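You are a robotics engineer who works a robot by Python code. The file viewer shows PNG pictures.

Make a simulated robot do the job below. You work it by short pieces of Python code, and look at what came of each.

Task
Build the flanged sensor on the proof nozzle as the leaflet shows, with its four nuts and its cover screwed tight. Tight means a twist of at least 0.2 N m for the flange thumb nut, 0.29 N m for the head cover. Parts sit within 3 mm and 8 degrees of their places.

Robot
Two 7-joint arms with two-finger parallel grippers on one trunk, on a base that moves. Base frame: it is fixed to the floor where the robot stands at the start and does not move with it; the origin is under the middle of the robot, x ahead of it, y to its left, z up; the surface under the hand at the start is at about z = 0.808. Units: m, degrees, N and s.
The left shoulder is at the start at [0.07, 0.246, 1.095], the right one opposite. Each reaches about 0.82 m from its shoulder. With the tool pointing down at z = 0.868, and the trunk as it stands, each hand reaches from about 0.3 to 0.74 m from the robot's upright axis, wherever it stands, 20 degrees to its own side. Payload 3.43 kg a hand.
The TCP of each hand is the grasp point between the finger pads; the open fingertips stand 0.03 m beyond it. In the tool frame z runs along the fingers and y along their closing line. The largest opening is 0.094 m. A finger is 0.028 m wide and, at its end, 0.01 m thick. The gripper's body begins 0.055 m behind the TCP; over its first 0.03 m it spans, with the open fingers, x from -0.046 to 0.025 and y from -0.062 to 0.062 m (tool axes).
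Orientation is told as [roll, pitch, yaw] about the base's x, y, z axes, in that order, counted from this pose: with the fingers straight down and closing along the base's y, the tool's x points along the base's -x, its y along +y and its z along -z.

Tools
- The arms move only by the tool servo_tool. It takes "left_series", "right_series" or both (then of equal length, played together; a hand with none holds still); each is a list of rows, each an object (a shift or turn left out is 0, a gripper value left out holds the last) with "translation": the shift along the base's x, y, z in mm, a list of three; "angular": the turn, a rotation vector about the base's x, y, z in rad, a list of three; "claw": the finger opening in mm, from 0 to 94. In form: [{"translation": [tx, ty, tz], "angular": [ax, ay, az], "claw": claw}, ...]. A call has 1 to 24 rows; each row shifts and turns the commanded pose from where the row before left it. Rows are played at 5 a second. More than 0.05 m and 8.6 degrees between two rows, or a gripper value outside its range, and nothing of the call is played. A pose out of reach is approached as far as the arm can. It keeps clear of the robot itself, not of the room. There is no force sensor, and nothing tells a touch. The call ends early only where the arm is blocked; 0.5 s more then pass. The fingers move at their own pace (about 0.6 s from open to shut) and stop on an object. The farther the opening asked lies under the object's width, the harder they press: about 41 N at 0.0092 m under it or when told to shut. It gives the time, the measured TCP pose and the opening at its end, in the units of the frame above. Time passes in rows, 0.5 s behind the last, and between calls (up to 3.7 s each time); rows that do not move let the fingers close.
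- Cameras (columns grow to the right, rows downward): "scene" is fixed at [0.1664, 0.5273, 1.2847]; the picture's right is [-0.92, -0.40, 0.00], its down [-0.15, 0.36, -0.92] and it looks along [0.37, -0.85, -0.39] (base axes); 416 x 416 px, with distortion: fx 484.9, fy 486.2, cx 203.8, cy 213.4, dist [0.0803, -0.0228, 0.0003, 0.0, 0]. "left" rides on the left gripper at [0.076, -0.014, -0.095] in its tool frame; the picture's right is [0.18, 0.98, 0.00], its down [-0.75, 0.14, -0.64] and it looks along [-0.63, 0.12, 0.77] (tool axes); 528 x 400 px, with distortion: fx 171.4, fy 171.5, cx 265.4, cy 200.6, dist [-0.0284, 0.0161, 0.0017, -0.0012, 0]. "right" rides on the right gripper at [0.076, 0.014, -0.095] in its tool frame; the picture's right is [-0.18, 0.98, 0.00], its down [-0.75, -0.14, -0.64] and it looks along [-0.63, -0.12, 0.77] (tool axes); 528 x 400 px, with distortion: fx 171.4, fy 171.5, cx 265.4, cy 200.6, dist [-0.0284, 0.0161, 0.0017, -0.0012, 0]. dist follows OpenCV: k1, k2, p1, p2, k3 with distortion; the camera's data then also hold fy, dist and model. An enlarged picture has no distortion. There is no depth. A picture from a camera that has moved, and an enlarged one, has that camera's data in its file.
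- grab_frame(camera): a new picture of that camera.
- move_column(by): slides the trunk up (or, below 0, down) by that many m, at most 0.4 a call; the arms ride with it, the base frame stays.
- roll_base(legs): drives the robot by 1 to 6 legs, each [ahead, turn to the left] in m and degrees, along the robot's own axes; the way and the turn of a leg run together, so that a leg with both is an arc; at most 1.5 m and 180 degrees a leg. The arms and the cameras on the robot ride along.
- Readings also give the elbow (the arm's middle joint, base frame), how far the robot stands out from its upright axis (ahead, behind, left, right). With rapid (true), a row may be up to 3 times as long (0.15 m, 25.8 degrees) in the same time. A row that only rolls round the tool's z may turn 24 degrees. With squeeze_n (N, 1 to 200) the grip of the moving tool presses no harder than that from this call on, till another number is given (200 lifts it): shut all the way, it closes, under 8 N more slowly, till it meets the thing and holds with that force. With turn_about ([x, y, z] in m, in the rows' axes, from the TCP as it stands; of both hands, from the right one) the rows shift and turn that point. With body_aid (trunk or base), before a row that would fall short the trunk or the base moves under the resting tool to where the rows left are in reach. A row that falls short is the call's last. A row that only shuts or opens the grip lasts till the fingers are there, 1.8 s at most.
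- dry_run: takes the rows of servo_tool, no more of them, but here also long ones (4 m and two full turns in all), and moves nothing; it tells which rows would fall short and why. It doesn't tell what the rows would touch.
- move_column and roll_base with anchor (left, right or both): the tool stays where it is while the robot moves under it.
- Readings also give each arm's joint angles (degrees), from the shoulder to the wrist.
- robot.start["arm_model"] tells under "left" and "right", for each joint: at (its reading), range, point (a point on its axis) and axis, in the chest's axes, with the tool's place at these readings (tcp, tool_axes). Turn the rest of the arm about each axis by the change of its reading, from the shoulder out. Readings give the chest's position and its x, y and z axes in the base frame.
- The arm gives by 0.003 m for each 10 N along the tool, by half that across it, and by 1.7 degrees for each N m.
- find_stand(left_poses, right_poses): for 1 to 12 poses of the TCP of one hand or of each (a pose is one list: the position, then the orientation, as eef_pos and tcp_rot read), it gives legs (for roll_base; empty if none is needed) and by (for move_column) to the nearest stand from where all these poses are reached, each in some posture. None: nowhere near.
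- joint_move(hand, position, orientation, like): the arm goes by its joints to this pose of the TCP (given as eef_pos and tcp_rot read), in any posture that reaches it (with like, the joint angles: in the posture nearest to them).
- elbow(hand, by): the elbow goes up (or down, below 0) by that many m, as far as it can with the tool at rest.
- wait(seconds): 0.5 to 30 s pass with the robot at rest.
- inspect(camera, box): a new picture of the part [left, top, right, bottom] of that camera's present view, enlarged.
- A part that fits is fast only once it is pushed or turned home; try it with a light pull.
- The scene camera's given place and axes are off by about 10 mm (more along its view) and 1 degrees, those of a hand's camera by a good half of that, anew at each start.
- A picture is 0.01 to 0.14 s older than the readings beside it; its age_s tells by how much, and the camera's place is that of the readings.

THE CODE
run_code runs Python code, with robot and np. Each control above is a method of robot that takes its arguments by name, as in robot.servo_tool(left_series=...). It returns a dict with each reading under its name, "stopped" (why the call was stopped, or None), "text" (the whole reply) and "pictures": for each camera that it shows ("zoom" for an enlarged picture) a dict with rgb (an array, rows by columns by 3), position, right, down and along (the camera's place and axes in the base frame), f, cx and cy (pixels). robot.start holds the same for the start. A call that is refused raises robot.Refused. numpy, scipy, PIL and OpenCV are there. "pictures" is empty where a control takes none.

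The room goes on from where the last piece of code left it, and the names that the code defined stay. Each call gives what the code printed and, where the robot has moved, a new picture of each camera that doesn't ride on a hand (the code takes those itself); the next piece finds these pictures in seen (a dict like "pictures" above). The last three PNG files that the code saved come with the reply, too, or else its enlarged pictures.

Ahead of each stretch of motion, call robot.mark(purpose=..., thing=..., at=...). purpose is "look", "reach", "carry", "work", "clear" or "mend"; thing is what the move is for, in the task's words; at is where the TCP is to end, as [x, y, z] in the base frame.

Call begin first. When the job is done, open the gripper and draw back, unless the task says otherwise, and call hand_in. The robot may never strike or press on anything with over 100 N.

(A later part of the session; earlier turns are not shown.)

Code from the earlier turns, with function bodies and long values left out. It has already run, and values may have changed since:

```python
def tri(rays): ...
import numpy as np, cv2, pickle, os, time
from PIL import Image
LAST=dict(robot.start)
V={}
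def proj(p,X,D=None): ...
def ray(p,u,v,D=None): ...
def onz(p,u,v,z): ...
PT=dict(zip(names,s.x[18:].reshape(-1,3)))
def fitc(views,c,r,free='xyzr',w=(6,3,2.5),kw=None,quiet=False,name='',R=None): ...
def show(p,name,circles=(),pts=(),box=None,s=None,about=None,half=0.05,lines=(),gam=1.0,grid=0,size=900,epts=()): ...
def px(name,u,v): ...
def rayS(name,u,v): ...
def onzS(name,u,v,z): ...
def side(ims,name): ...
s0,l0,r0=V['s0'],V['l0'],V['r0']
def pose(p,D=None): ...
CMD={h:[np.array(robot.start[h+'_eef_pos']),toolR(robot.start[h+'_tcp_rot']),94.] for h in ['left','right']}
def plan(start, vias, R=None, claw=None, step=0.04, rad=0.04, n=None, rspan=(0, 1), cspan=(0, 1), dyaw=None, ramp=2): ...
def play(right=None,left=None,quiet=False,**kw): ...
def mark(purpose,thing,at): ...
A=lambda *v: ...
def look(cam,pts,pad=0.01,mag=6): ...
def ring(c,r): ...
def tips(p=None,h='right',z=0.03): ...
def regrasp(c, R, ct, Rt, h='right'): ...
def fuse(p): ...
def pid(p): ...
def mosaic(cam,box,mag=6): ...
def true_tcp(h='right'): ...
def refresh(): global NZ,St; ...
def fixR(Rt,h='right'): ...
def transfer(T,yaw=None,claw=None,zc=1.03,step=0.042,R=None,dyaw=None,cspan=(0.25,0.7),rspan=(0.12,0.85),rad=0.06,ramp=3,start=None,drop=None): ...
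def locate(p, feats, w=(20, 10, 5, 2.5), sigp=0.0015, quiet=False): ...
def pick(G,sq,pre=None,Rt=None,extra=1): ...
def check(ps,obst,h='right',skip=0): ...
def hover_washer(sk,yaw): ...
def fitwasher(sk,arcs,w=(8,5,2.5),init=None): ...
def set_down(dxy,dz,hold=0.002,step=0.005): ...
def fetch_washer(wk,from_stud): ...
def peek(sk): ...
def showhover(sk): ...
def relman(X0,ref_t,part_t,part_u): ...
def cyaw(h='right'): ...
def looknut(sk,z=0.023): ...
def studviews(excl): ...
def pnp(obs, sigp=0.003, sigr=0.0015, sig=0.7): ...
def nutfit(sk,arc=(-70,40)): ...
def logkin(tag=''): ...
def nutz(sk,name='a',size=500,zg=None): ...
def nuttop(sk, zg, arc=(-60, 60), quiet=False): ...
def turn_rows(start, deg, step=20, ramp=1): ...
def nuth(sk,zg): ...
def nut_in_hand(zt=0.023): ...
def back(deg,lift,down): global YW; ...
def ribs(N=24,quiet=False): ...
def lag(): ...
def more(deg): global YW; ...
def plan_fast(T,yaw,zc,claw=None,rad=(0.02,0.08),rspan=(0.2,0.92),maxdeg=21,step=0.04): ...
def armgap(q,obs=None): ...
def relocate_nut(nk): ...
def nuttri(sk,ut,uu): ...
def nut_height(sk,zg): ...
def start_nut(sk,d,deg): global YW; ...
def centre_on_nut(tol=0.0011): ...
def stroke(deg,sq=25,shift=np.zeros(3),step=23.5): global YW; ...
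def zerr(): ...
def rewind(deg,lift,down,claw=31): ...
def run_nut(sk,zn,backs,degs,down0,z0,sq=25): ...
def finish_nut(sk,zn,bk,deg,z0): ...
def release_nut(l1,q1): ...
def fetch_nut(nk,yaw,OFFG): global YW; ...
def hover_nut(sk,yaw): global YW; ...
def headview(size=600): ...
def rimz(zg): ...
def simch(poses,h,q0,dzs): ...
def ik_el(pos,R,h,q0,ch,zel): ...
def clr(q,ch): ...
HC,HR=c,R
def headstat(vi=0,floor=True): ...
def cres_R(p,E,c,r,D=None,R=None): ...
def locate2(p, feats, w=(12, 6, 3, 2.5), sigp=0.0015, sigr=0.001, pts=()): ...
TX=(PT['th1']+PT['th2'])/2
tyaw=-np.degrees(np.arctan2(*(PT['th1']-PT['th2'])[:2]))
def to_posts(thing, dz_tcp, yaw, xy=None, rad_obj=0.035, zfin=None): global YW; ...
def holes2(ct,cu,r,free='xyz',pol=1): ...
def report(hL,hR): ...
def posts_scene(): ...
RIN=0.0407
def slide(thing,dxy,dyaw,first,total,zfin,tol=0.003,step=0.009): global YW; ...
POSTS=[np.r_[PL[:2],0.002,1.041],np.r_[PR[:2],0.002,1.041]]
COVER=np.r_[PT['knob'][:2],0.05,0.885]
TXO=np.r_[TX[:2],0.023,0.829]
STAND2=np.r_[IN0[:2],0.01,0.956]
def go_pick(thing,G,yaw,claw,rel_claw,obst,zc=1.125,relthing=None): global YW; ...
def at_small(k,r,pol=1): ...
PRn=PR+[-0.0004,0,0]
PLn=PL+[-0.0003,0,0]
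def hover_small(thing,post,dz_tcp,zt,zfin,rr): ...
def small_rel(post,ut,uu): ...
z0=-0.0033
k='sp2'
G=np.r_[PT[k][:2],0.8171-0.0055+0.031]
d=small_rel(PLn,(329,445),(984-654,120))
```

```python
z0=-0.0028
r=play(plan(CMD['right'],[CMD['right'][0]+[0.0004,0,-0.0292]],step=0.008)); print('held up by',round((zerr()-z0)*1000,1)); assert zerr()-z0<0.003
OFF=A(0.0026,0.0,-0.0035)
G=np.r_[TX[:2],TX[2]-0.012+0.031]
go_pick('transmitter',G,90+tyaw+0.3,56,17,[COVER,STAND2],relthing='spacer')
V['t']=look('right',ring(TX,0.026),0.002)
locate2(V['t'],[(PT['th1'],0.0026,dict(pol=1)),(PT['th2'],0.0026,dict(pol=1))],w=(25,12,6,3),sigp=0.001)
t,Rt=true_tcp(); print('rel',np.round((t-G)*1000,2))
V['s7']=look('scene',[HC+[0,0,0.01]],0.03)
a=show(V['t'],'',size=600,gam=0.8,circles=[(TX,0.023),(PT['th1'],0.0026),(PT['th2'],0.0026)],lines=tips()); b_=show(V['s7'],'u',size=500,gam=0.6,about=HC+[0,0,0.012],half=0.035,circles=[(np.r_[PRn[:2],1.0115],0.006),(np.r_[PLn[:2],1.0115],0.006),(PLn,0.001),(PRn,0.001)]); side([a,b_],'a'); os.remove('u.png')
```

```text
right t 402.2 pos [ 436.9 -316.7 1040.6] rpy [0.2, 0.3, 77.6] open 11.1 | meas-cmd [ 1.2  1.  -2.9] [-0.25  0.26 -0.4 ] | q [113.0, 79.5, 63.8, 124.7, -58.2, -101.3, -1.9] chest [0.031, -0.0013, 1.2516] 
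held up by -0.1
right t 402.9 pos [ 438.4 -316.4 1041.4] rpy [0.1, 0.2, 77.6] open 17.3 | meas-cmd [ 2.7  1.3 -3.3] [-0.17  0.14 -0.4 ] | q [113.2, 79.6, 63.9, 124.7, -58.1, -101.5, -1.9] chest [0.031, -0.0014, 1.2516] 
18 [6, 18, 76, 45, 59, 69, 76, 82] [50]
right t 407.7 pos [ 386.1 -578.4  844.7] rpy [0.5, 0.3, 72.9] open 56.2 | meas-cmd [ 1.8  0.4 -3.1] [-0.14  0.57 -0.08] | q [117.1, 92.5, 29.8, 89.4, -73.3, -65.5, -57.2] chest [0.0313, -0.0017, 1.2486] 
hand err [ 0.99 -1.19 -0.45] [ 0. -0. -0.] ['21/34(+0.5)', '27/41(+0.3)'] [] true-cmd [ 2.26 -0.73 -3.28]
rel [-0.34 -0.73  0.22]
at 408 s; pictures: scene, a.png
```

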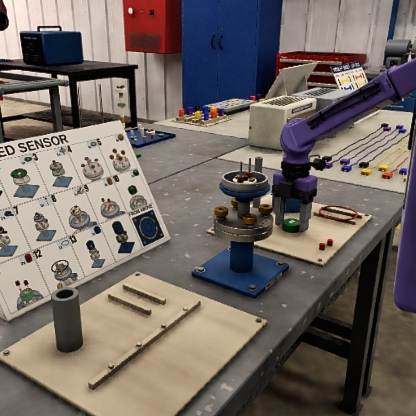

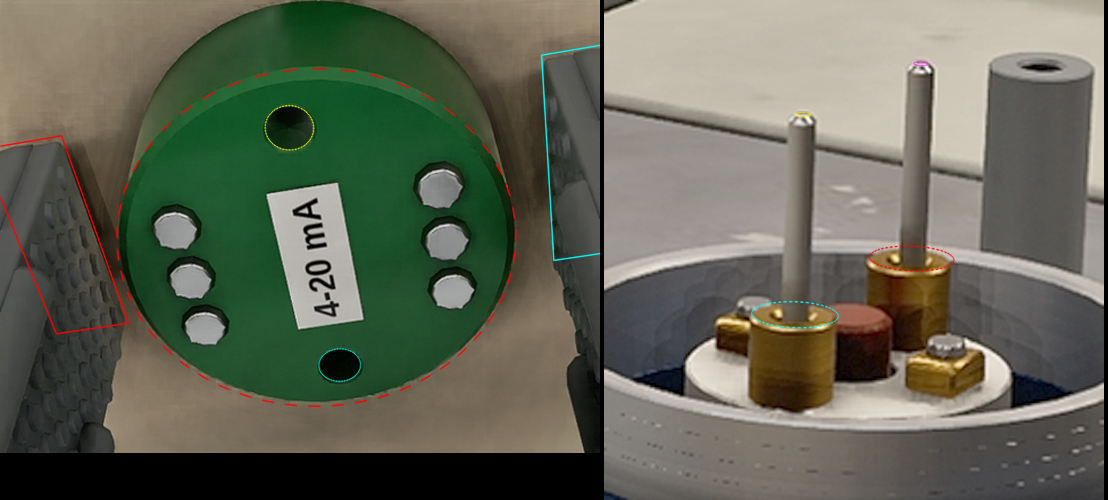

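```python
r=play([(CMD['right'][0]+[0.0003,0.0005,0],CMD['right'][1],0)],squeeze_n=25); assert 0.043<LAST['right_opening']<0.047
OFF=A(0.0029,-0.0004,-0.003); PM=(PLn+PRn)/2; PYAW=-11.8
to_posts('transmitter',0.0403,90+PYAW+0.3,zfin=1.052)
t,Rt=true_tcp(); bc=t+Rt@A(0,0,0.0192)
V['t']=look('right',np.r_[ring(bc,0.024),ring(HC,0.042)],0.002); V['u']=look('scene',[bc,PM-[0,0,0.01]],0.028)
locate2(V['t'],[(HC,RIN,dict(pol=1,R=HR,arc=(150,365)))],w=(20,10,5,3),sigp=0.001)
a=show(V['t'],'t',size=700,gam=0.7,circles=[(HC,RIN,HR),(np.r_[PRn[:2],1.0115],0.006)],lines=[[PRn,PRn-HR[:,2]*0.028]]);b_=show(V['u'],'u',size=650,gam=0.6,about=bc-[0,0,0.014],half=0.032,circles=[(PLn,0.001),(PRn,0.001)]); side([a,b_],'a'); os.remove('t.png'); os.remove('u.png'); print(a.shape)
```

```text
right t 408.6 pos [ 386.5 -577.5  844.6] rpy [0.4, 0.0, 72.9] open 44.7 | meas-cmd [ 1.9  0.8 -3.2] [ 0.12  0.38 -0.08] | q [117.2, 92.9, 30.0, 89.6, -73.3, -65.7, -57.3] chest [0.0313, -0.0017, 1.2486] 
right t 413.3 pos [ 433.8 -331.3 1086.1] rpy [0.2, 0.2, 78.0] open 44.7 | meas-cmd [ 1.7  2.3 -2.3] [-0.16  0.24 -0.5 ] | q [122.0, 82.0, 63.4, 124.3, -48.3, -111.3, -0.5] chest [0.0305, -0.0004, 1.248] 
hand err [ 1.4  -1.76 -0.4 ] [-0.   -0.01 -0.  ] ['41/60(+0.1)'] [] true-cmd [ 2.8  -1.08 -2.54]
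(700, 600, 3)
at 413 s; pictures: scene, a.png
```

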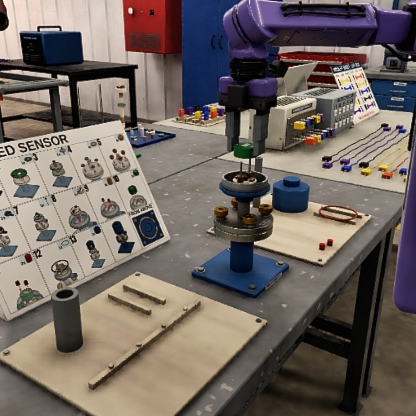

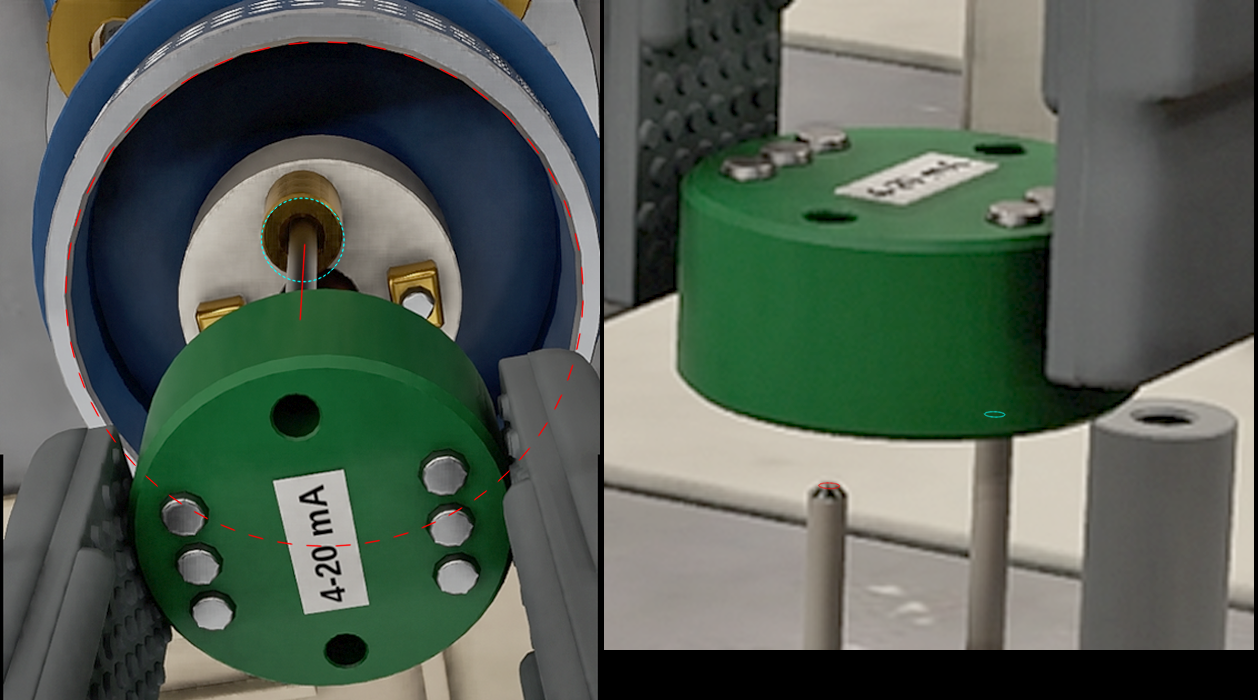

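```python
hR=holes2((295.5,415),(1000-604,149),0.0026); hL=holes2((346,650),(830-604,216),0.0026)
m,yw=report(hL,hR); d=m-PM; assert np.linalg.norm(d[:2])<0.003 and abs(yw-PYAW)<3
ok=slide('transmitter',-d[:2]+[0.0002,0],PYAW-yw,0.015,0.015,1.052)
V['u']=look('scene',[PM],0.03); show(V['u'],'a',size=500,gam=0.6,about=PM,half=0.032,circles=[(np.r_[PM[:2],m[2]-0.015],0.023)]); print(m)
```

```text
hole [ 431.64 -350.61 1067.06    2.6 ] [(36, 43, 0.27), (13, 16, 0.15)]
hole [ 438.89 -318.24 1066.74    2.6 ] [(18, 29, 0.96), (24, 24, 0.49)]
mid-posts [ 0.21 -0.42 26.75] yaw -12.63 vs -11.8 span 33.17 dz -0.32 in hand [-0.39 -0.33 19.01] rpy [ 0.23  0.22 77.93]
right t 415.3 pos [ 434.9 -332.5 1070.2] rpy [0.2, 0.2, 79.1] open 44.7 | meas-cmd [ 2.8  0.7 -3.2] [-0.16  0.23 -0.23] | q [120.3, 82.2, 62.5, 124.6, -51.5, -108.4, -3.0] chest [0.0304, -0.0003, 1.2479] 
held up by -0.9
[ 0.4353 -0.3344  1.0669]
at 415 s; pictures: scene, a.png
```

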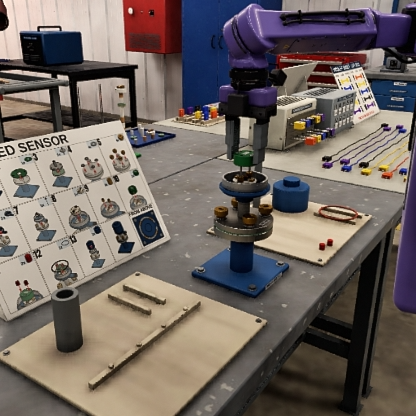

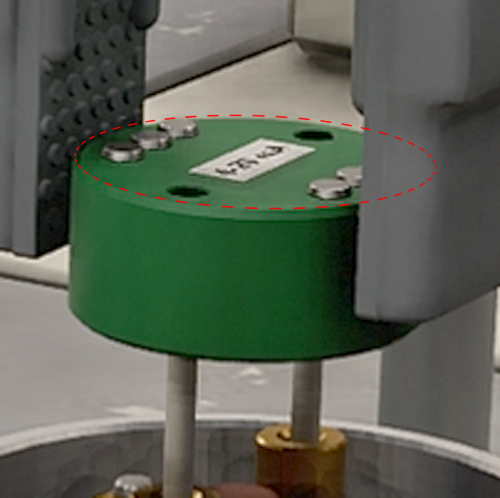

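```python
import inspect as _i
p=look('scene',[PM+A(0,0,0.05),PM-A(0,0,0.05),PM+A(0.06,0,0),PM-A(0.06,0,0)])
show(p,'a.png',about=PM,half=0.07)
print(true_tcp(),zerr())
```

```text
(array([ 0.4339, -0.3332,  1.071 ]), array([[-0.1899, -0.9818, -0.0047],
       [-0.9818,  0.19  , -0.0037],
       [ 0.0045,  0.0039, -1.    ]])) -0.003249999999999975
at 415 s; pictures: a.png.png
```

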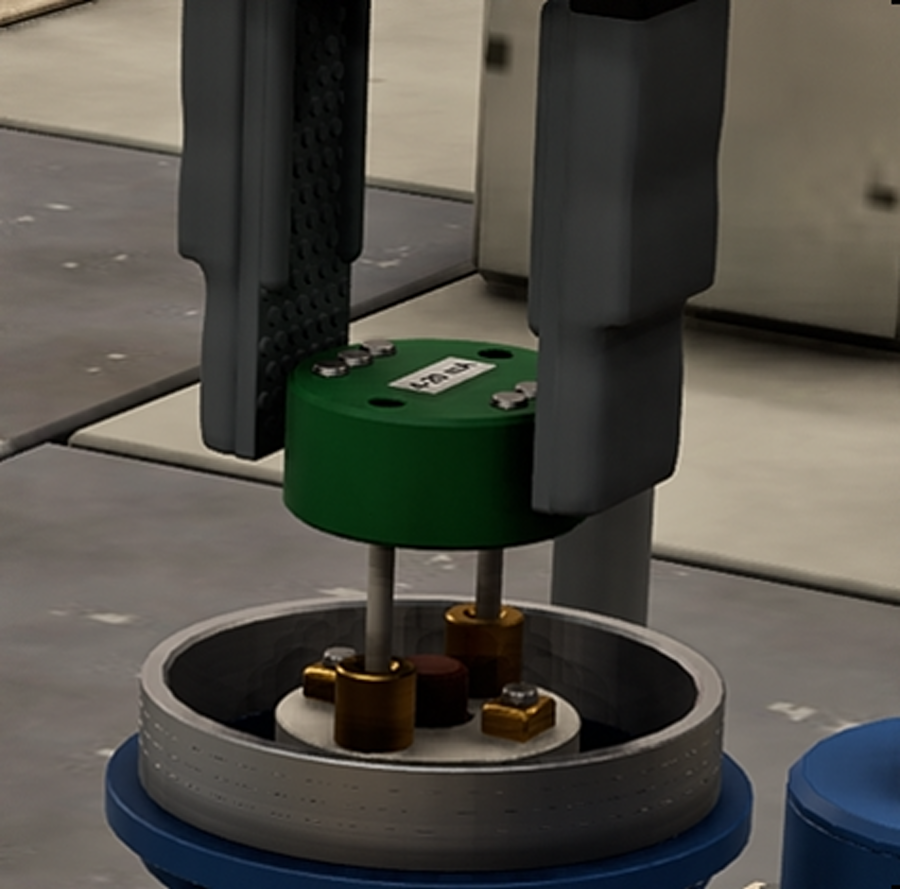

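```python
z0=zerr(); p0=CMD['right'][0].copy()
mark('carry','transmitter',np.r_[HC[:2],1.0515])
r=play(plan(CMD['right'],[p0+[0,0,-0.0205]],step=0.007,ramp=3)); print('held up by',round((zerr()-z0)*1000,1), r['right_opening'])
p=look('scene',[PM+A(0,0,0.03),PM-A(0,0,0.05),PM+A(0.05,0,0),PM-A(0.05,0,0)])
show(p,'a',about=PM-A(0,0,0.015),half=0.05,circles=[(np.r_[PM[:2],1.0325],0.023),(PLn,0.002),(PRn,0.002)])
print(true_tcp()[0],zerr())
```

```text
right t 417.0 pos [ 433.2 -332.8 1050.7] rpy [0.2, 0.2, 79.1] open 44.7 | meas-cmd [ 1.1  0.4 -2.3] [-0.16  0.23 -0.23] | q [118.2, 82.2, 61.1, 124.6, -55.6, -104.5, -4.8] chest [0.0301, -0.0004, 1.248] 
held up by 1.0 0.0447
[ 0.4336 -0.333   1.0507] -0.0022500000000000853
at 417 s; pictures: scene, a.png
```

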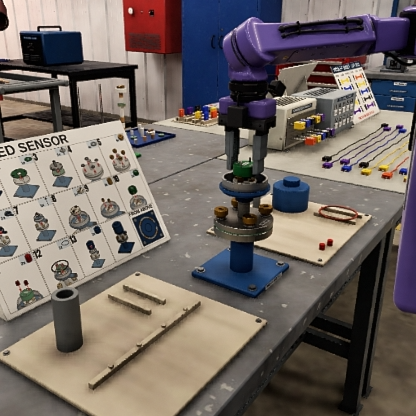

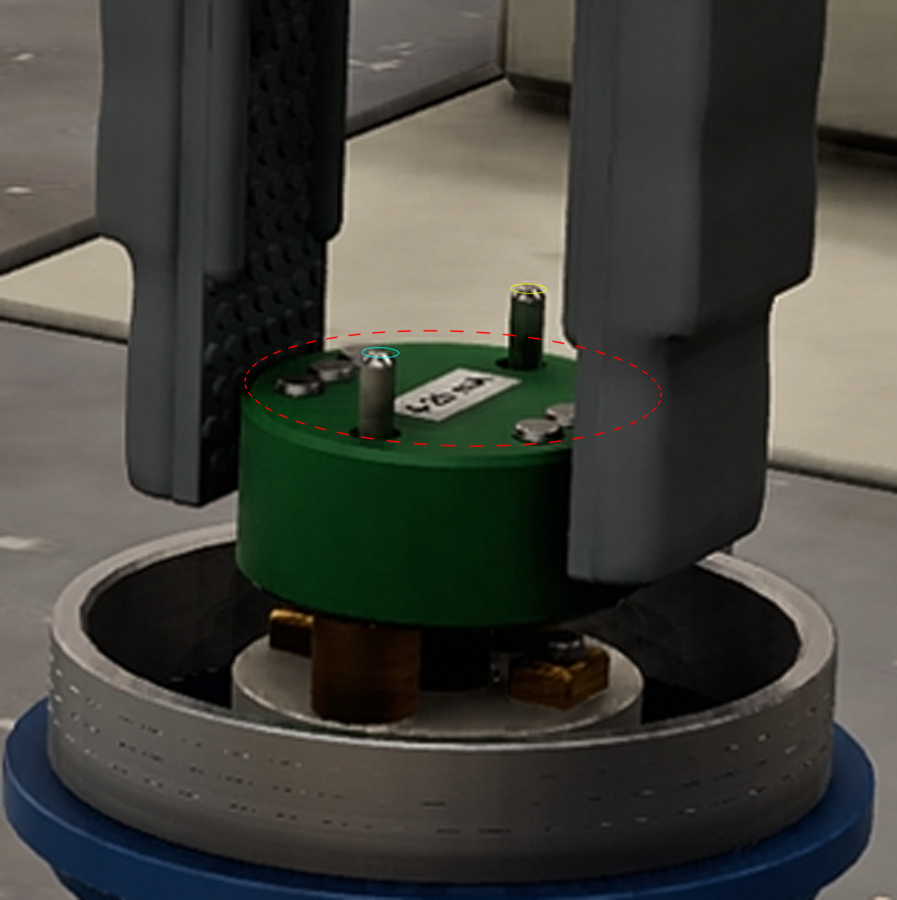

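```python
V['s9']=look('scene',[A(0.29,-0.70,0.817)+A(dx,dy,0) for dx in(-.07,.07) for dy in (-.07,.07)],0.005)
a=show(V['s9'],'t',about=A(0.29,-0.70,0.817),half=0.075,size=700)
b=show(V['r0'] if 'r0' in V else r0,'u',about=A(0.29,-0.70,0.817),half=0.075,size=700)
side([a,b],'a'); os.remove('t.png'); os.remove('u.png')
print(list(V.keys()))
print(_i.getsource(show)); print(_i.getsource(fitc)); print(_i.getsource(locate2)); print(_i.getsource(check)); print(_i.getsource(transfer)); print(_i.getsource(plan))
```

```text
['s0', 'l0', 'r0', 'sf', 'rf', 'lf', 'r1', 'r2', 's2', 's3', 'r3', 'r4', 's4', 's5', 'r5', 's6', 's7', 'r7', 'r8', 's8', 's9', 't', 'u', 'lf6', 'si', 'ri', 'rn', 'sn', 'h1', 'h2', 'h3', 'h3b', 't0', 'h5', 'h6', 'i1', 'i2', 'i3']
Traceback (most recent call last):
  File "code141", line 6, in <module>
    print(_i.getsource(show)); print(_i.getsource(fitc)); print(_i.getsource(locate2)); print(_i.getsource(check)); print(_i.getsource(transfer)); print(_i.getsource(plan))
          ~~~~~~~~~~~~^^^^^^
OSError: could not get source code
at 417 s; pictures: a.png
```

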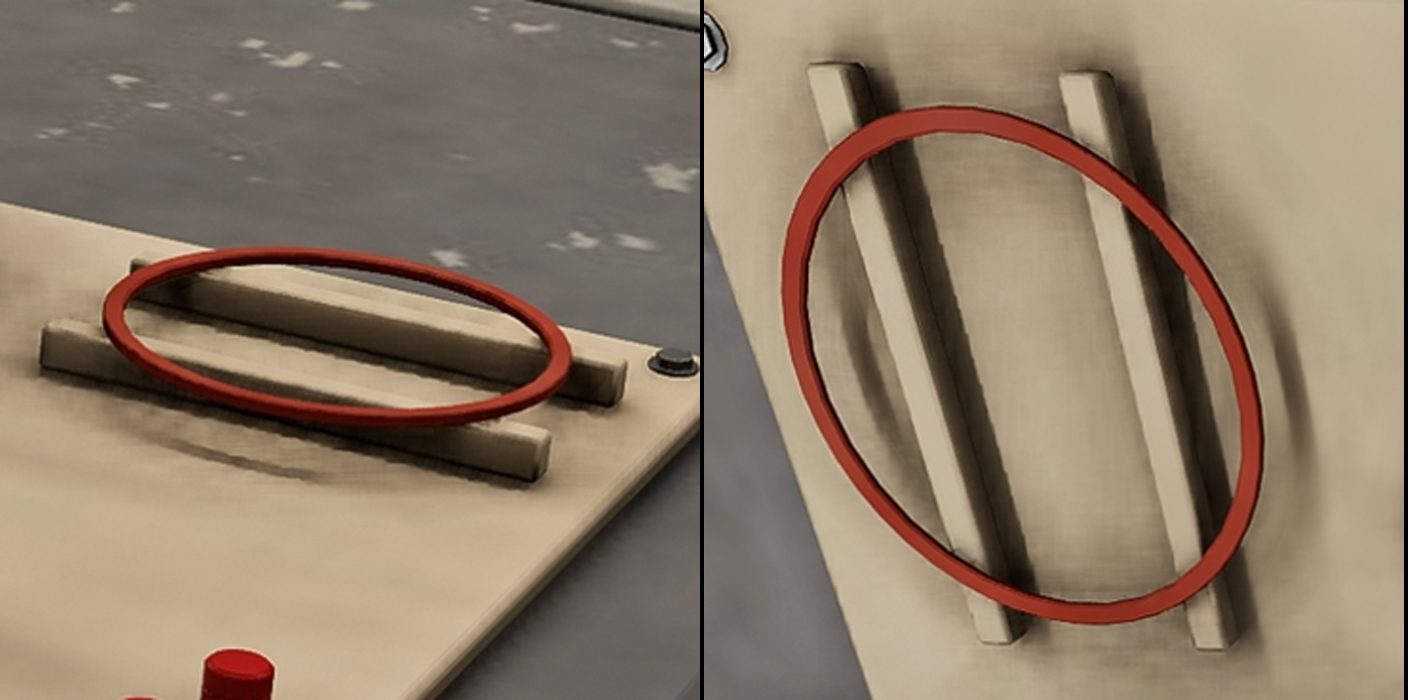

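```python
def redmask(p,lo=1.7):
    im=p['rgb'].astype(float); return (im[...,0]>lo*im[...,1]+8)&(im[...,0]>lo*im[...,2]+8)
import scipy.ndimage as ndi
def contour_pts(p,c,rmax=0.06,rmin=0.035):
    im=p['rgb'].astype(float); q=(im[...,0]-im[...,1])/(im[...,0]+im[...,1]+10)
    m=(q>0.3).astype(np.uint8)
    cs,_=cv2.findContours(m,cv2.RETR_LIST,cv2.CHAIN_APPROX_NONE)
    out=[]
    for k in cs:
        k=k[:,0].astype(float)
        if len(k)<150: continue
        P=np.array([onz(p,u,v,c[2]) for u,v in k[::5]])
        d=np.linalg.norm(P[:,:2]-c[:2],axis=1)
        if np.median(d)<rmax and np.median(d)>rmin: out.append((k[::5],np.median(d)))
    return sorted(out,key=lambda a:a[1])
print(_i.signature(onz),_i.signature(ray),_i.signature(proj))
c=A(0.29,-0.70,0.817)
for nm in ['s9','r0','s0']:
    cs=contour_pts(V[nm],c); print(nm,[(len(k),round(d,4)) for k,d in cs], V[nm]['rgb'].shape, pose(V[nm])[0])
```

```text
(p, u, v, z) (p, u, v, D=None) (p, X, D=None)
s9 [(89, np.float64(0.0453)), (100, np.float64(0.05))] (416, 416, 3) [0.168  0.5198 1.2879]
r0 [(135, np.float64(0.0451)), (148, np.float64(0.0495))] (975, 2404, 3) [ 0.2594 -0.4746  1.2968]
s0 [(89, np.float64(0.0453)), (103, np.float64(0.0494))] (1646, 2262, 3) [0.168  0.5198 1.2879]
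at 417 s; pictures: none, as the robot has not moved
```

```python
from scipy.optimize import least_squares
def ann_res(p,kin,kout,c,ri,ro,h,R=np.eye(3)):
    # silhouette residuals (m) of a flat ring, c = centre of its top face
    res=[]
    for k,inner in((kin,True),(kout,False)):
        if k is None: continue
        O=[];D=[]
        o,d=k
        ol=(o-c)@R; dl=d@R
        rr=[]
        for z in(0,-h):
            t=(z-ol[2])/dl[:,2]; P=ol[:2]+dl[:,:2]*t[:,None]; rr.append(np.linalg.norm(P,axis=1))
        # scale: perpendicular distance approx
        n=P/np.linalg.norm(P,axis=1)[:,None]; sc=1/np.sqrt(1+((dl[:,:2]*n).sum(1)/dl[:,2])**2)
        res.append((np.maximum(*rr)-ri if inner else np.minimum(*rr)-ro)*sc)
    return np.concatenate(res)
def rays_of(p,k):
    rs=[ray(p,u,v) for u,v in k]; return rs[0][0],np.array([r[1] for r in rs])
OD={nm:[rays_of(V[nm],k) for k,d in contour_pts(V[nm],c)] for nm in['s9','r0','s0']}
for use in(['s9','r0'],['s0','r0']):
    f=lambda x:np.concatenate([ann_res(None,*OD[nm],x[:3],x[3],x[4],x[5]) for nm in use])*1000
    s=least_squares(f,[0.29,-0.70,0.817,0.045,0.0495,0.003],loss='soft_l1',f_scale=0.2,x_scale=1e-3); print(use,np.round(s.x*1000,2),np.std(s.fun))
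OC=s.x[:3].copy(); ORI,ORO,OH=s.x[3:]
a=show(V['s9'],'t',about=OC,half=0.075,size=700,circles=[(OC,ORI),(OC,ORO)])
b=show(V['r0'],'u',about=OC,half=0.075,size=700,circles=[(OC,ORI),(OC,ORO)])
side([a,b],'a'); os.remove('t.png'); os.remove('u.png')
for nm,pts in(('t',[(42,328),(545,436),(626,362),(132,262)]),('u',[(810-704,68),(862-704,65),(1062-704,76),(1108-704,74),(982-704,643),(1012-704,641),(1198-704,649),(1228-704,647)])):
    print([np.round(onzS(nm,u,v,OC[2]-OH)*1000,1)[:2].tolist() for u,v in pts])
```

```text
['s9', 'r0'] [ 294.55 -708.65  818.16   44.98   48.68    2.15] 0.29407088586178354
['s0', 'r0'] [ 294.55 -708.62  818.29   45.01   48.66    2.26] 0.29260375769958297
[[358.7, -700.9], [250.6, -682.3], [239.6, -732.5], [348.0, -749.7]]
[[240.1, -732.6], [241.6, -722.2], [250.4, -683.8], [251.8, -674.6], [347.6, -757.1], [348.5, -750.0], [358.0, -707.9], [358.9, -700.8]]
at 417 s; pictures: a.png
```

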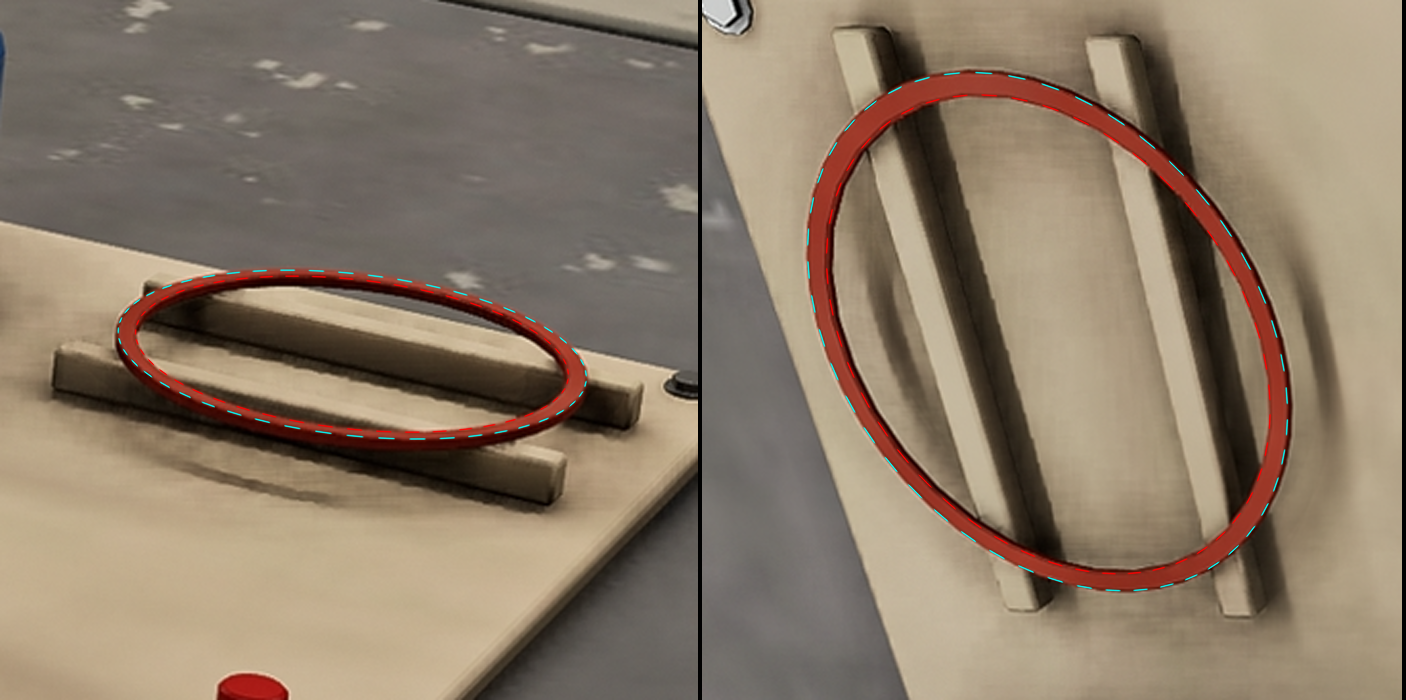

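```python
p=mosaic('scene',[0,195,165,320],6)
im=Image.fromarray(p['rgb']); print(im.size)
im.resize((int(im.width*1500/im.width),int(im.height*1500/im.width)),Image.BICUBIC).save('a.png')
for k in ['lf','lf6','l0','sf']: print(k,V[k]['rgb'].shape)
im=Image.fromarray(V['lf6']['rgb']); im.thumbnail((1500,1500)); im.save('b.png')
```

```text
(978, 745)
lf (568, 1256, 3)
lf6 (416, 416, 3)
l0 (1216, 2073, 3)
sf (495, 413, 3)
at 417 s; pictures: a.png, b.png
```

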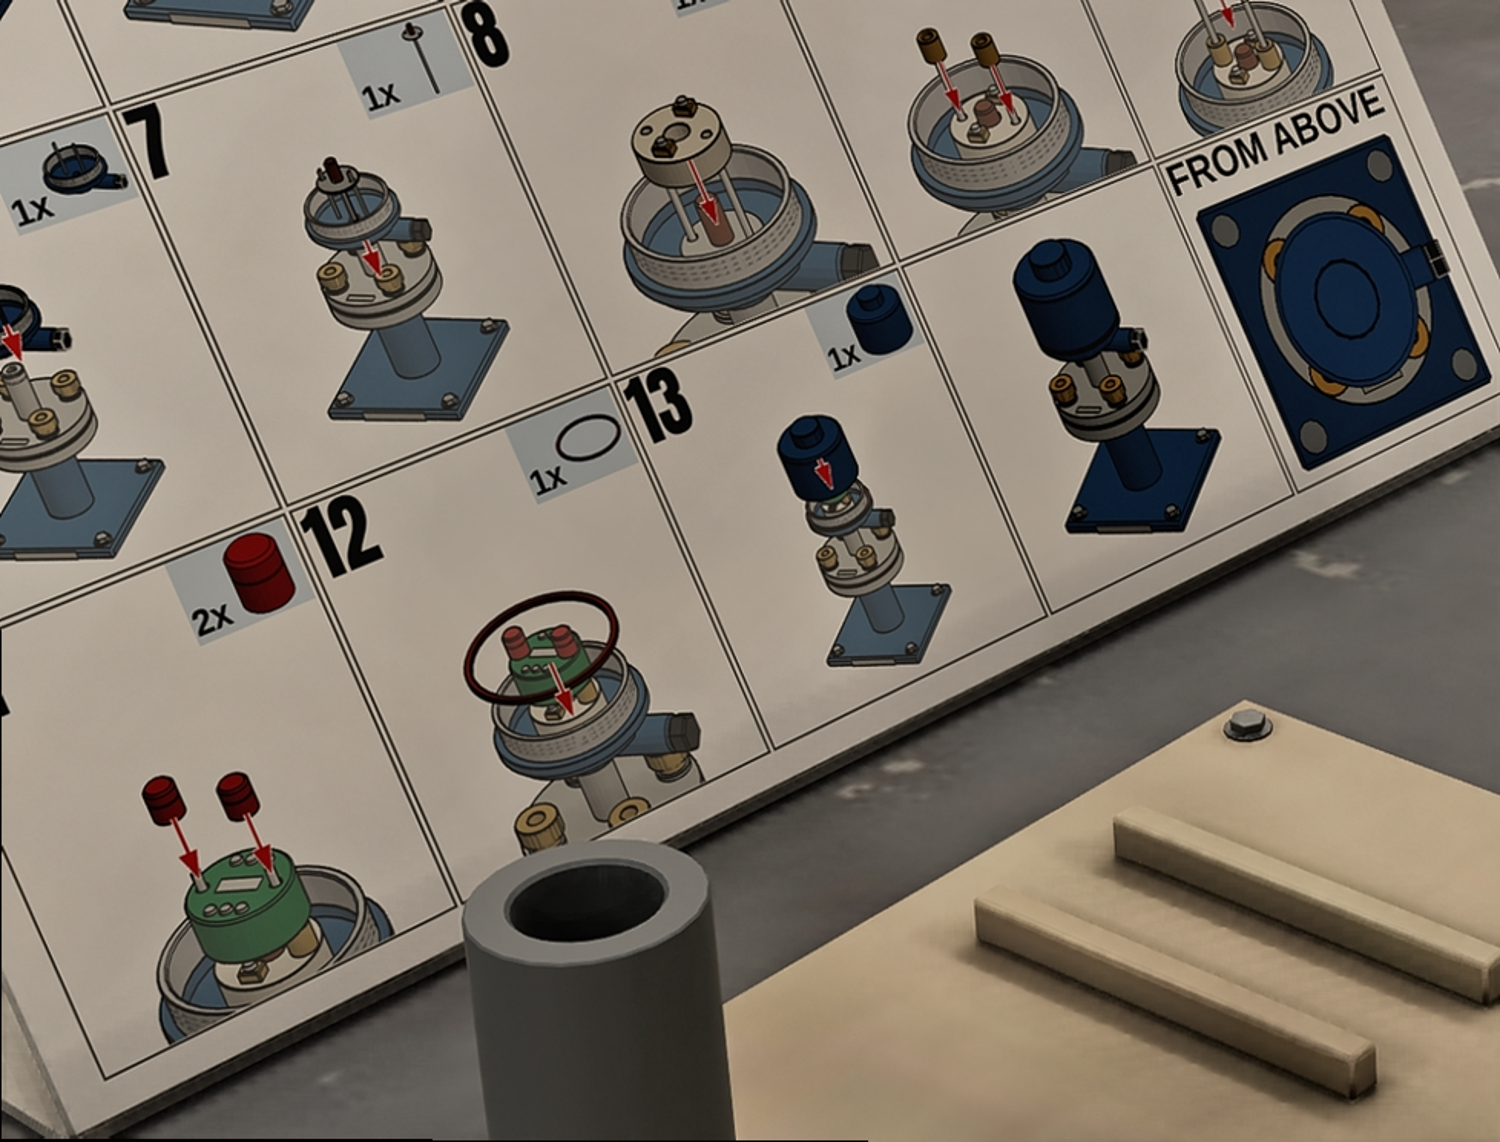

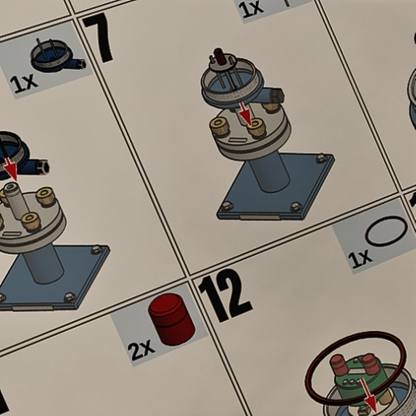

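```python
ims=[]
for box in ([12,280,44,312],[106,148,138,180],[45,255,77,287]):
    z=robot.inspect(camera='scene',box=box)['pictures']['zoom']['rgb']; ims.append(cv2.resize(z,(500,500),interpolation=cv2.INTER_CUBIC))
Image.fromarray(np.hstack(ims)).save('a.png')
V['t']=look('right',ring(PM-A(0,0,0.009),0.035),0.004)
show(V['t'],'b',about=PM-A(0,0,0.009),half=0.04,size=700)
```

```text
at 417 s; pictures: a.png, b.png
```

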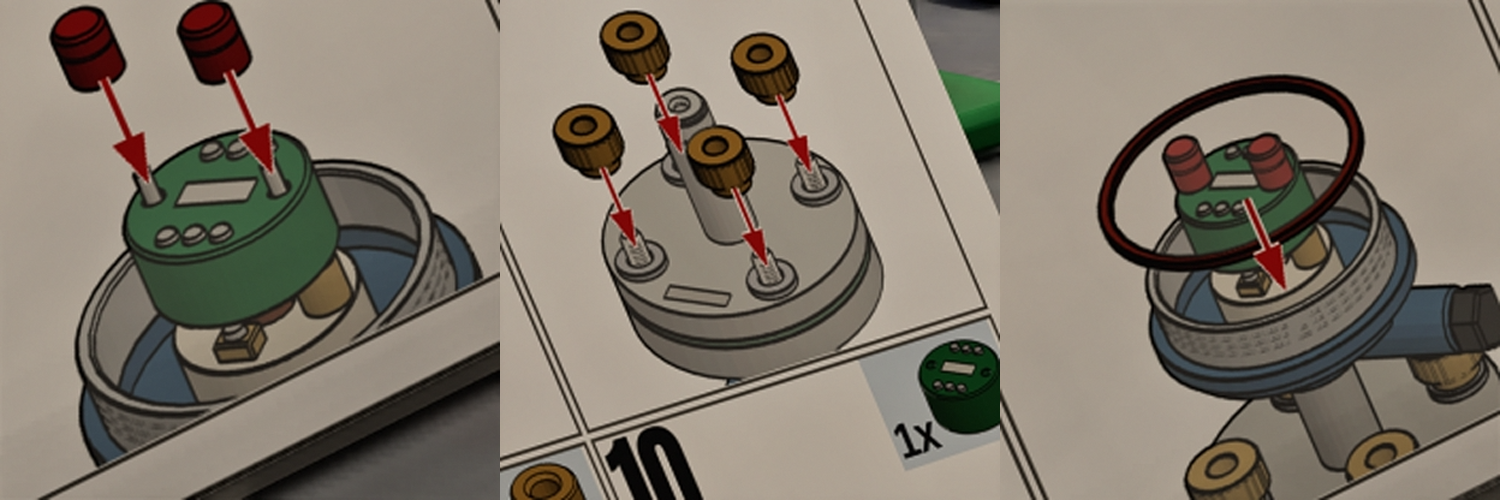

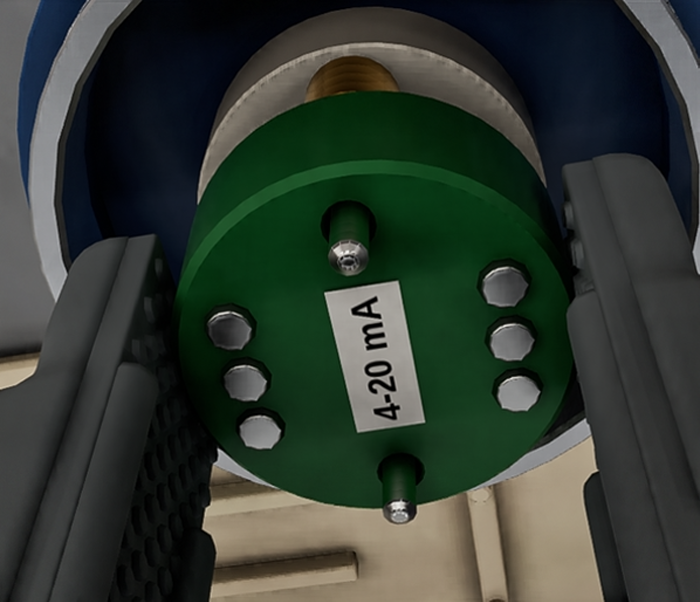

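```python
TX=A(PM[0],PM[1],0.023,1.033)
G=np.r_[PT['cap1'][:2],0.8402]
ob=[np.r_[PT['cap2'][:2],0.006,0.818],COVER,STAND2]
print(COVER,STAND2,POSTS)
go_pick('red cap 1',G,78,25,53,ob,zc=1.115,relthing='transmitter')
at_small('cap1',0.0052)
```

```text
[ 0.4267 -0.7312  0.05    0.885 ] [ 0.5004 -0.656   0.01    0.956 ] [array([ 0.4387, -0.3179,  0.002 ,  1.041 ]), array([ 0.4321, -0.3501,  0.002 ,  1.041 ])]
right t 417.8 pos [ 433.3 -331.6 1052.3] rpy [0.1, 0.1, 79.1] open 52.7 | meas-cmd [ 1.2  1.6 -1.9] [-0.08  0.12 -0.23] | q [118.4, 82.2, 61.2, 124.8, -55.4, -104.6, -4.6] chest [0.0304, -0.0004, 1.248] 
16 [22, 21, 86, 35, 49, 58, 12, 190, 217] [41]
right t 422.5 pos [ 297.  -493.1  840.4] rpy [0.4, 0.4, 77.8] open 25.0 | meas-cmd [ 1.5  2.5 -2.8] [-0.31  0.47 -0.2 ] | q [133.1, 135.8, 31.3, 116.1, -97.8, -98.3, -49.4] chest [0.0321, 0.0001, 1.249] 
hand err [ 0.99 -1.37 -0.82] [-0. -0. -0.] ['21/34(+0.3)'] [] true-cmd [ 1.03  0.3  -3.49]
rel [-1.87  0.7  -0.49]
at 422 s; pictures: scene, a.png
```

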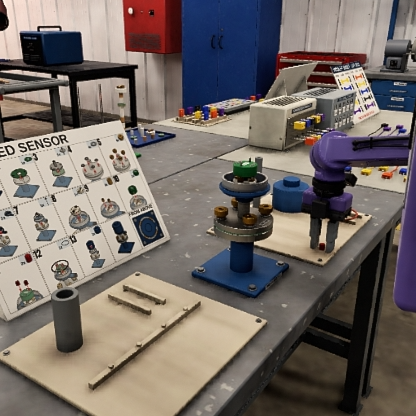

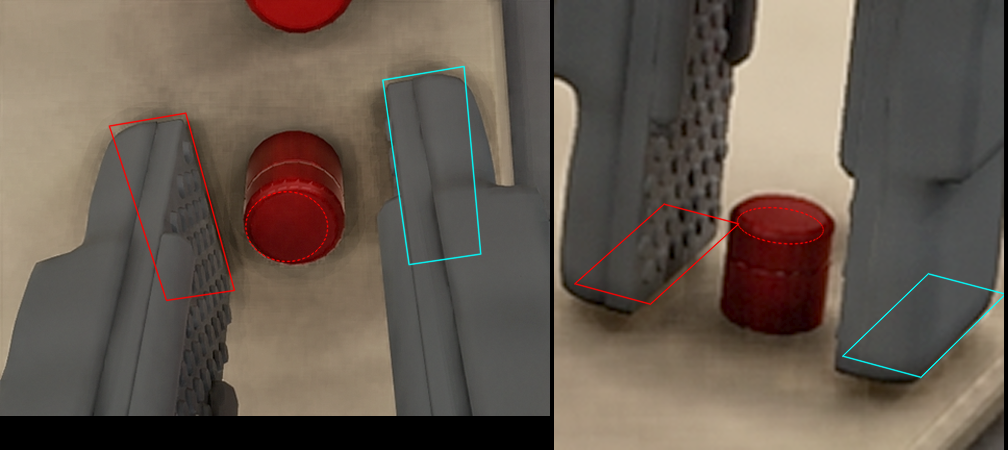

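```python
c,e=tri([rayS('t',294,227),rayS('u',783-554,215)]); print(c,e, (c-true_tcp()[0])*1000)
print(onzS('t',244,222,c[2]),onzS('t',345,222,c[2]), np.linalg.norm(onzS('t',244,222,c[2]-0.001)-onzS('t',345,218,c[2]-0.001)))
t,Rt=true_tcp(); print('in hand',np.round(Rt.T@(c-t)*1000,2))
cb=np.r_[c[:2],0.8042]
a=show(V['t'],'t',size=650,gam=0.8,about=c,half=0.02,circles=[(c-A(0,0,0.001),0.0064),(cb,0.0064)],lines=tips());b_=show(V['u'],'u',size=650,gam=0.7,about=c,half=0.02,circles=[(c-A(0,0,0.001),0.0064),(cb,0.0064)],lines=tips()); side([a,b_],'a'); os.remove('t.png'); os.remove('u.png')
```

```text
[ 0.2977 -0.4962  0.819 ] [np.float64(0.5), np.float64(0.5)] [  1.1772  -0.9449 -20.724 ]
[ 0.3027 -0.4994  0.819 ] [ 0.291  -0.4945  0.819 ] 0.012781175299917345
in hand [ 0.54 -1.47 20.72]
at 422 s; pictures: a.png
```

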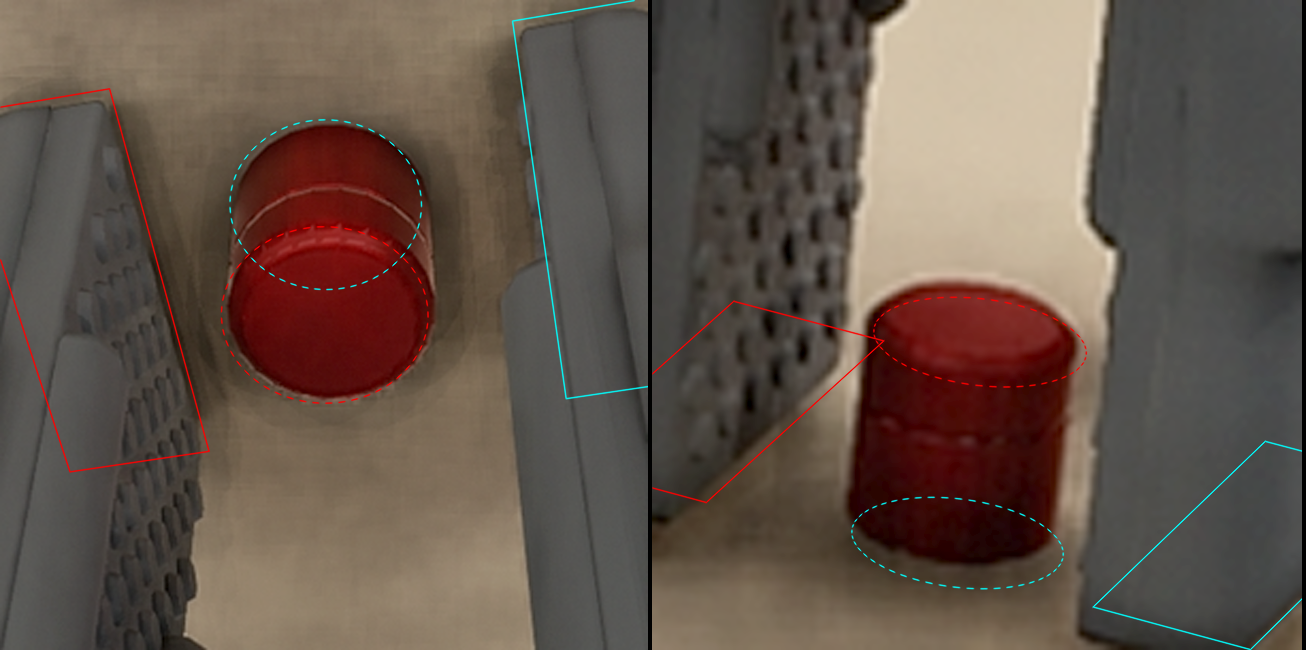

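```python
p0,R_,_=CMD['right']
mark('reach','red cap 1',G+A(0,0,0.0012))
r=play([(p0+A(0.001,-0.0003,0.0017),R_,25),(p0+A(0.001,-0.0003,0.0017),R_,0)],squeeze_n=30)
V['t']=look('right',ring(c,0.012),0.002); V['u']=look('scene',[c],0.02); V['hp']=look('scene',[PM+A(0,0,0.01),PM-A(0,0,0.05),PM+A(0.045,0,0),PM-A(0.045,0,0)],0.003)
t,Rt=true_tcp(); print(t)
a=show(V['t'],'t',size=500,gam=0.8,about=c,half=0.02,lines=tips());b_=show(V['u'],'u',size=500,gam=0.7,about=c,half=0.02,lines=tips()); side([a,b_],'a'); os.remove('t.png'); os.remove('u.png')
show(V['hp'],'b',about=PM-A(0,0,0.015),half=0.04,circles=[(np.r_[PM[:2],1.031],0.023),(PLn,0.002),(PRn,0.002)],gam=0.7)
```

```text
right t 424.0 pos [ 297.4 -494.9  841. ] rpy [0.4, 0.2, 77.6] open 12.1 | meas-cmd [ 0.9  1.  -3.9] [-0.11  0.43 -0.4 ] | q [133.6, 136.0, 31.5, 115.9, -97.2, -99.2, -49.1] chest [0.0321, 0.0001, 1.2491] 
[ 0.2968 -0.4954  0.8421]
at 424 s; pictures: scene, a.png, b.png
```

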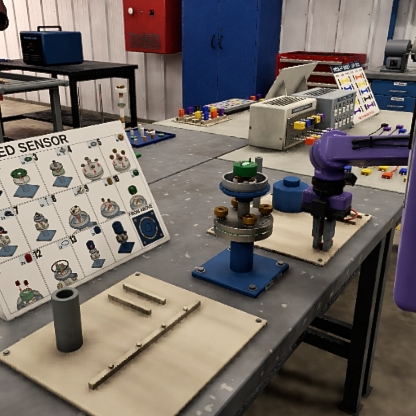

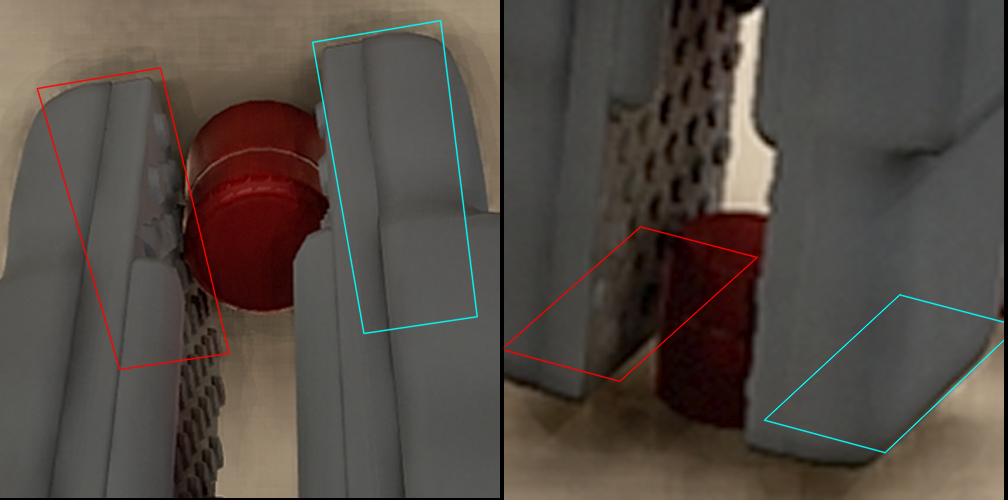

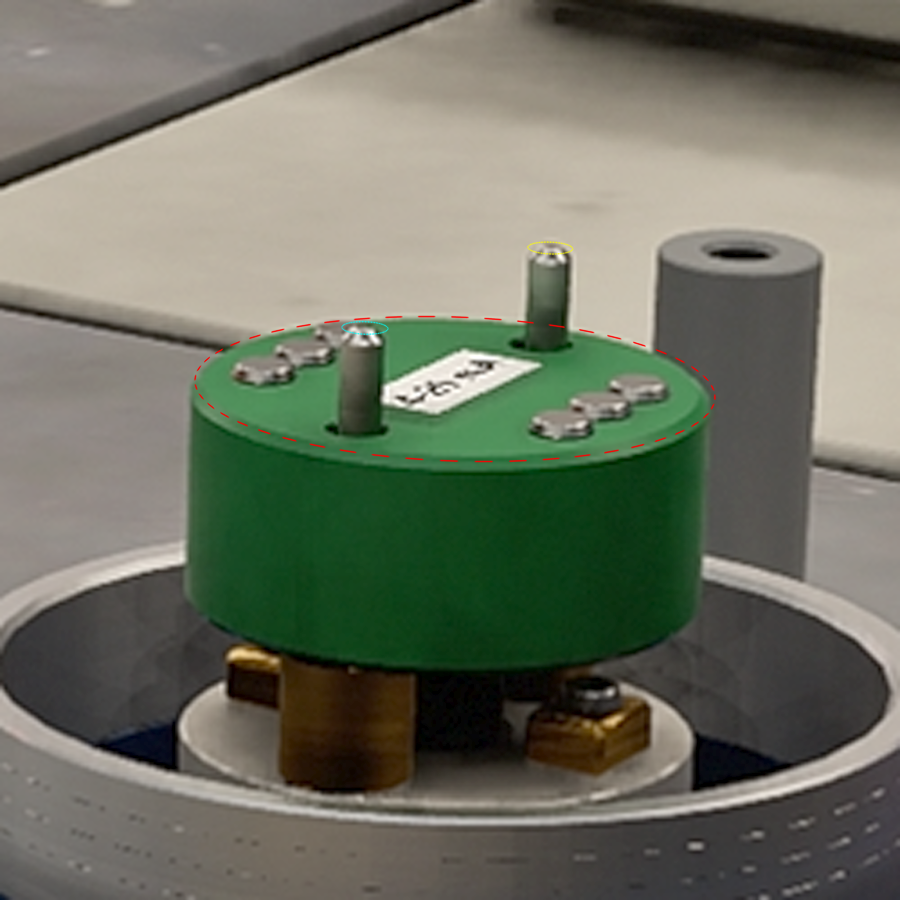

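```python
hover_small('red cap 1',PRn,0.036,0.036,1.031+0.036,0.0063)
print(true_tcp()[0]-np.r_[PRn[:2],0], zerr())
```

```text
right t 428.5 pos [ 430.8 -349.1 1081.6] rpy [0.3, 0.2, 78.0] open 12.1 | meas-cmd [ 2.   0.6 -2.6] [-0.13  0.34 -0.  ] | q [116.8, 85.3, 68.5, 124.1, -49.2, -112.7, -2.5] chest [0.0325, -0.0003, 1.2474] 
hand err [ 1.28 -1.17 -0.16] [-0. -0. -0.] ['45/46(-0.1)'] [] true-cmd [ 3.28 -0.76 -2.39]
[ 0.0004 -0.0004  1.0818] -0.0025500000000000522
at 429 s; pictures: scene, a.png
```

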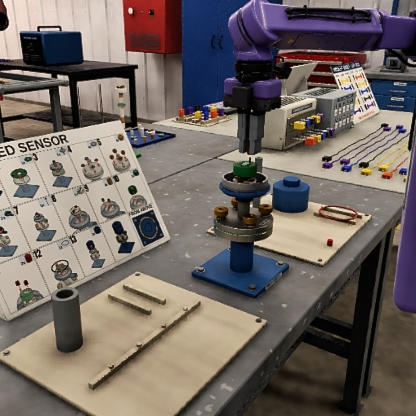

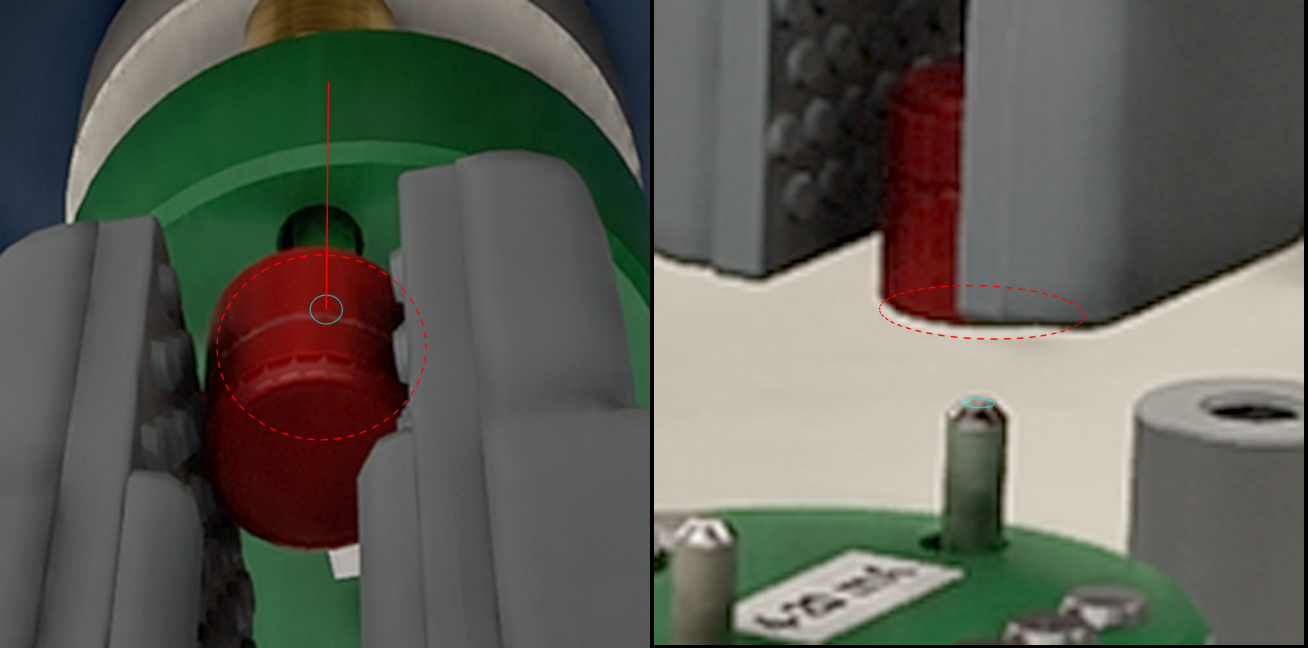

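```python
d=small_rel(PRn,(316,342),(982-654,298))
cb=PRn+d
a=show(V['t'],'t',size=650,gam=0.7,about=PRn+[0,0,0.002],half=0.02,circles=[(cb,0.0063),(cb+A(0,0,0.0135),0.0055),(PRn-A(0,0,0.009),0.002)]);b_=show(V['u'],'u',size=650,gam=0.6,about=PRn+[0,0,0.005],half=0.02,circles=[(cb,0.0063),(cb+A(0,0,0.0135),0.0055),(PRn-A(0,0,0.002),0.002)]); side([a,b_],'a'); os.remove('t.png'); os.remove('u.png')
```

```text
rel [ 0.27 -1.29  6.26] [np.float64(0.1), np.float64(0.1)] in hand [ 0.8  -0.28 35.4 ]
at 429 s; pictures: a.png
```

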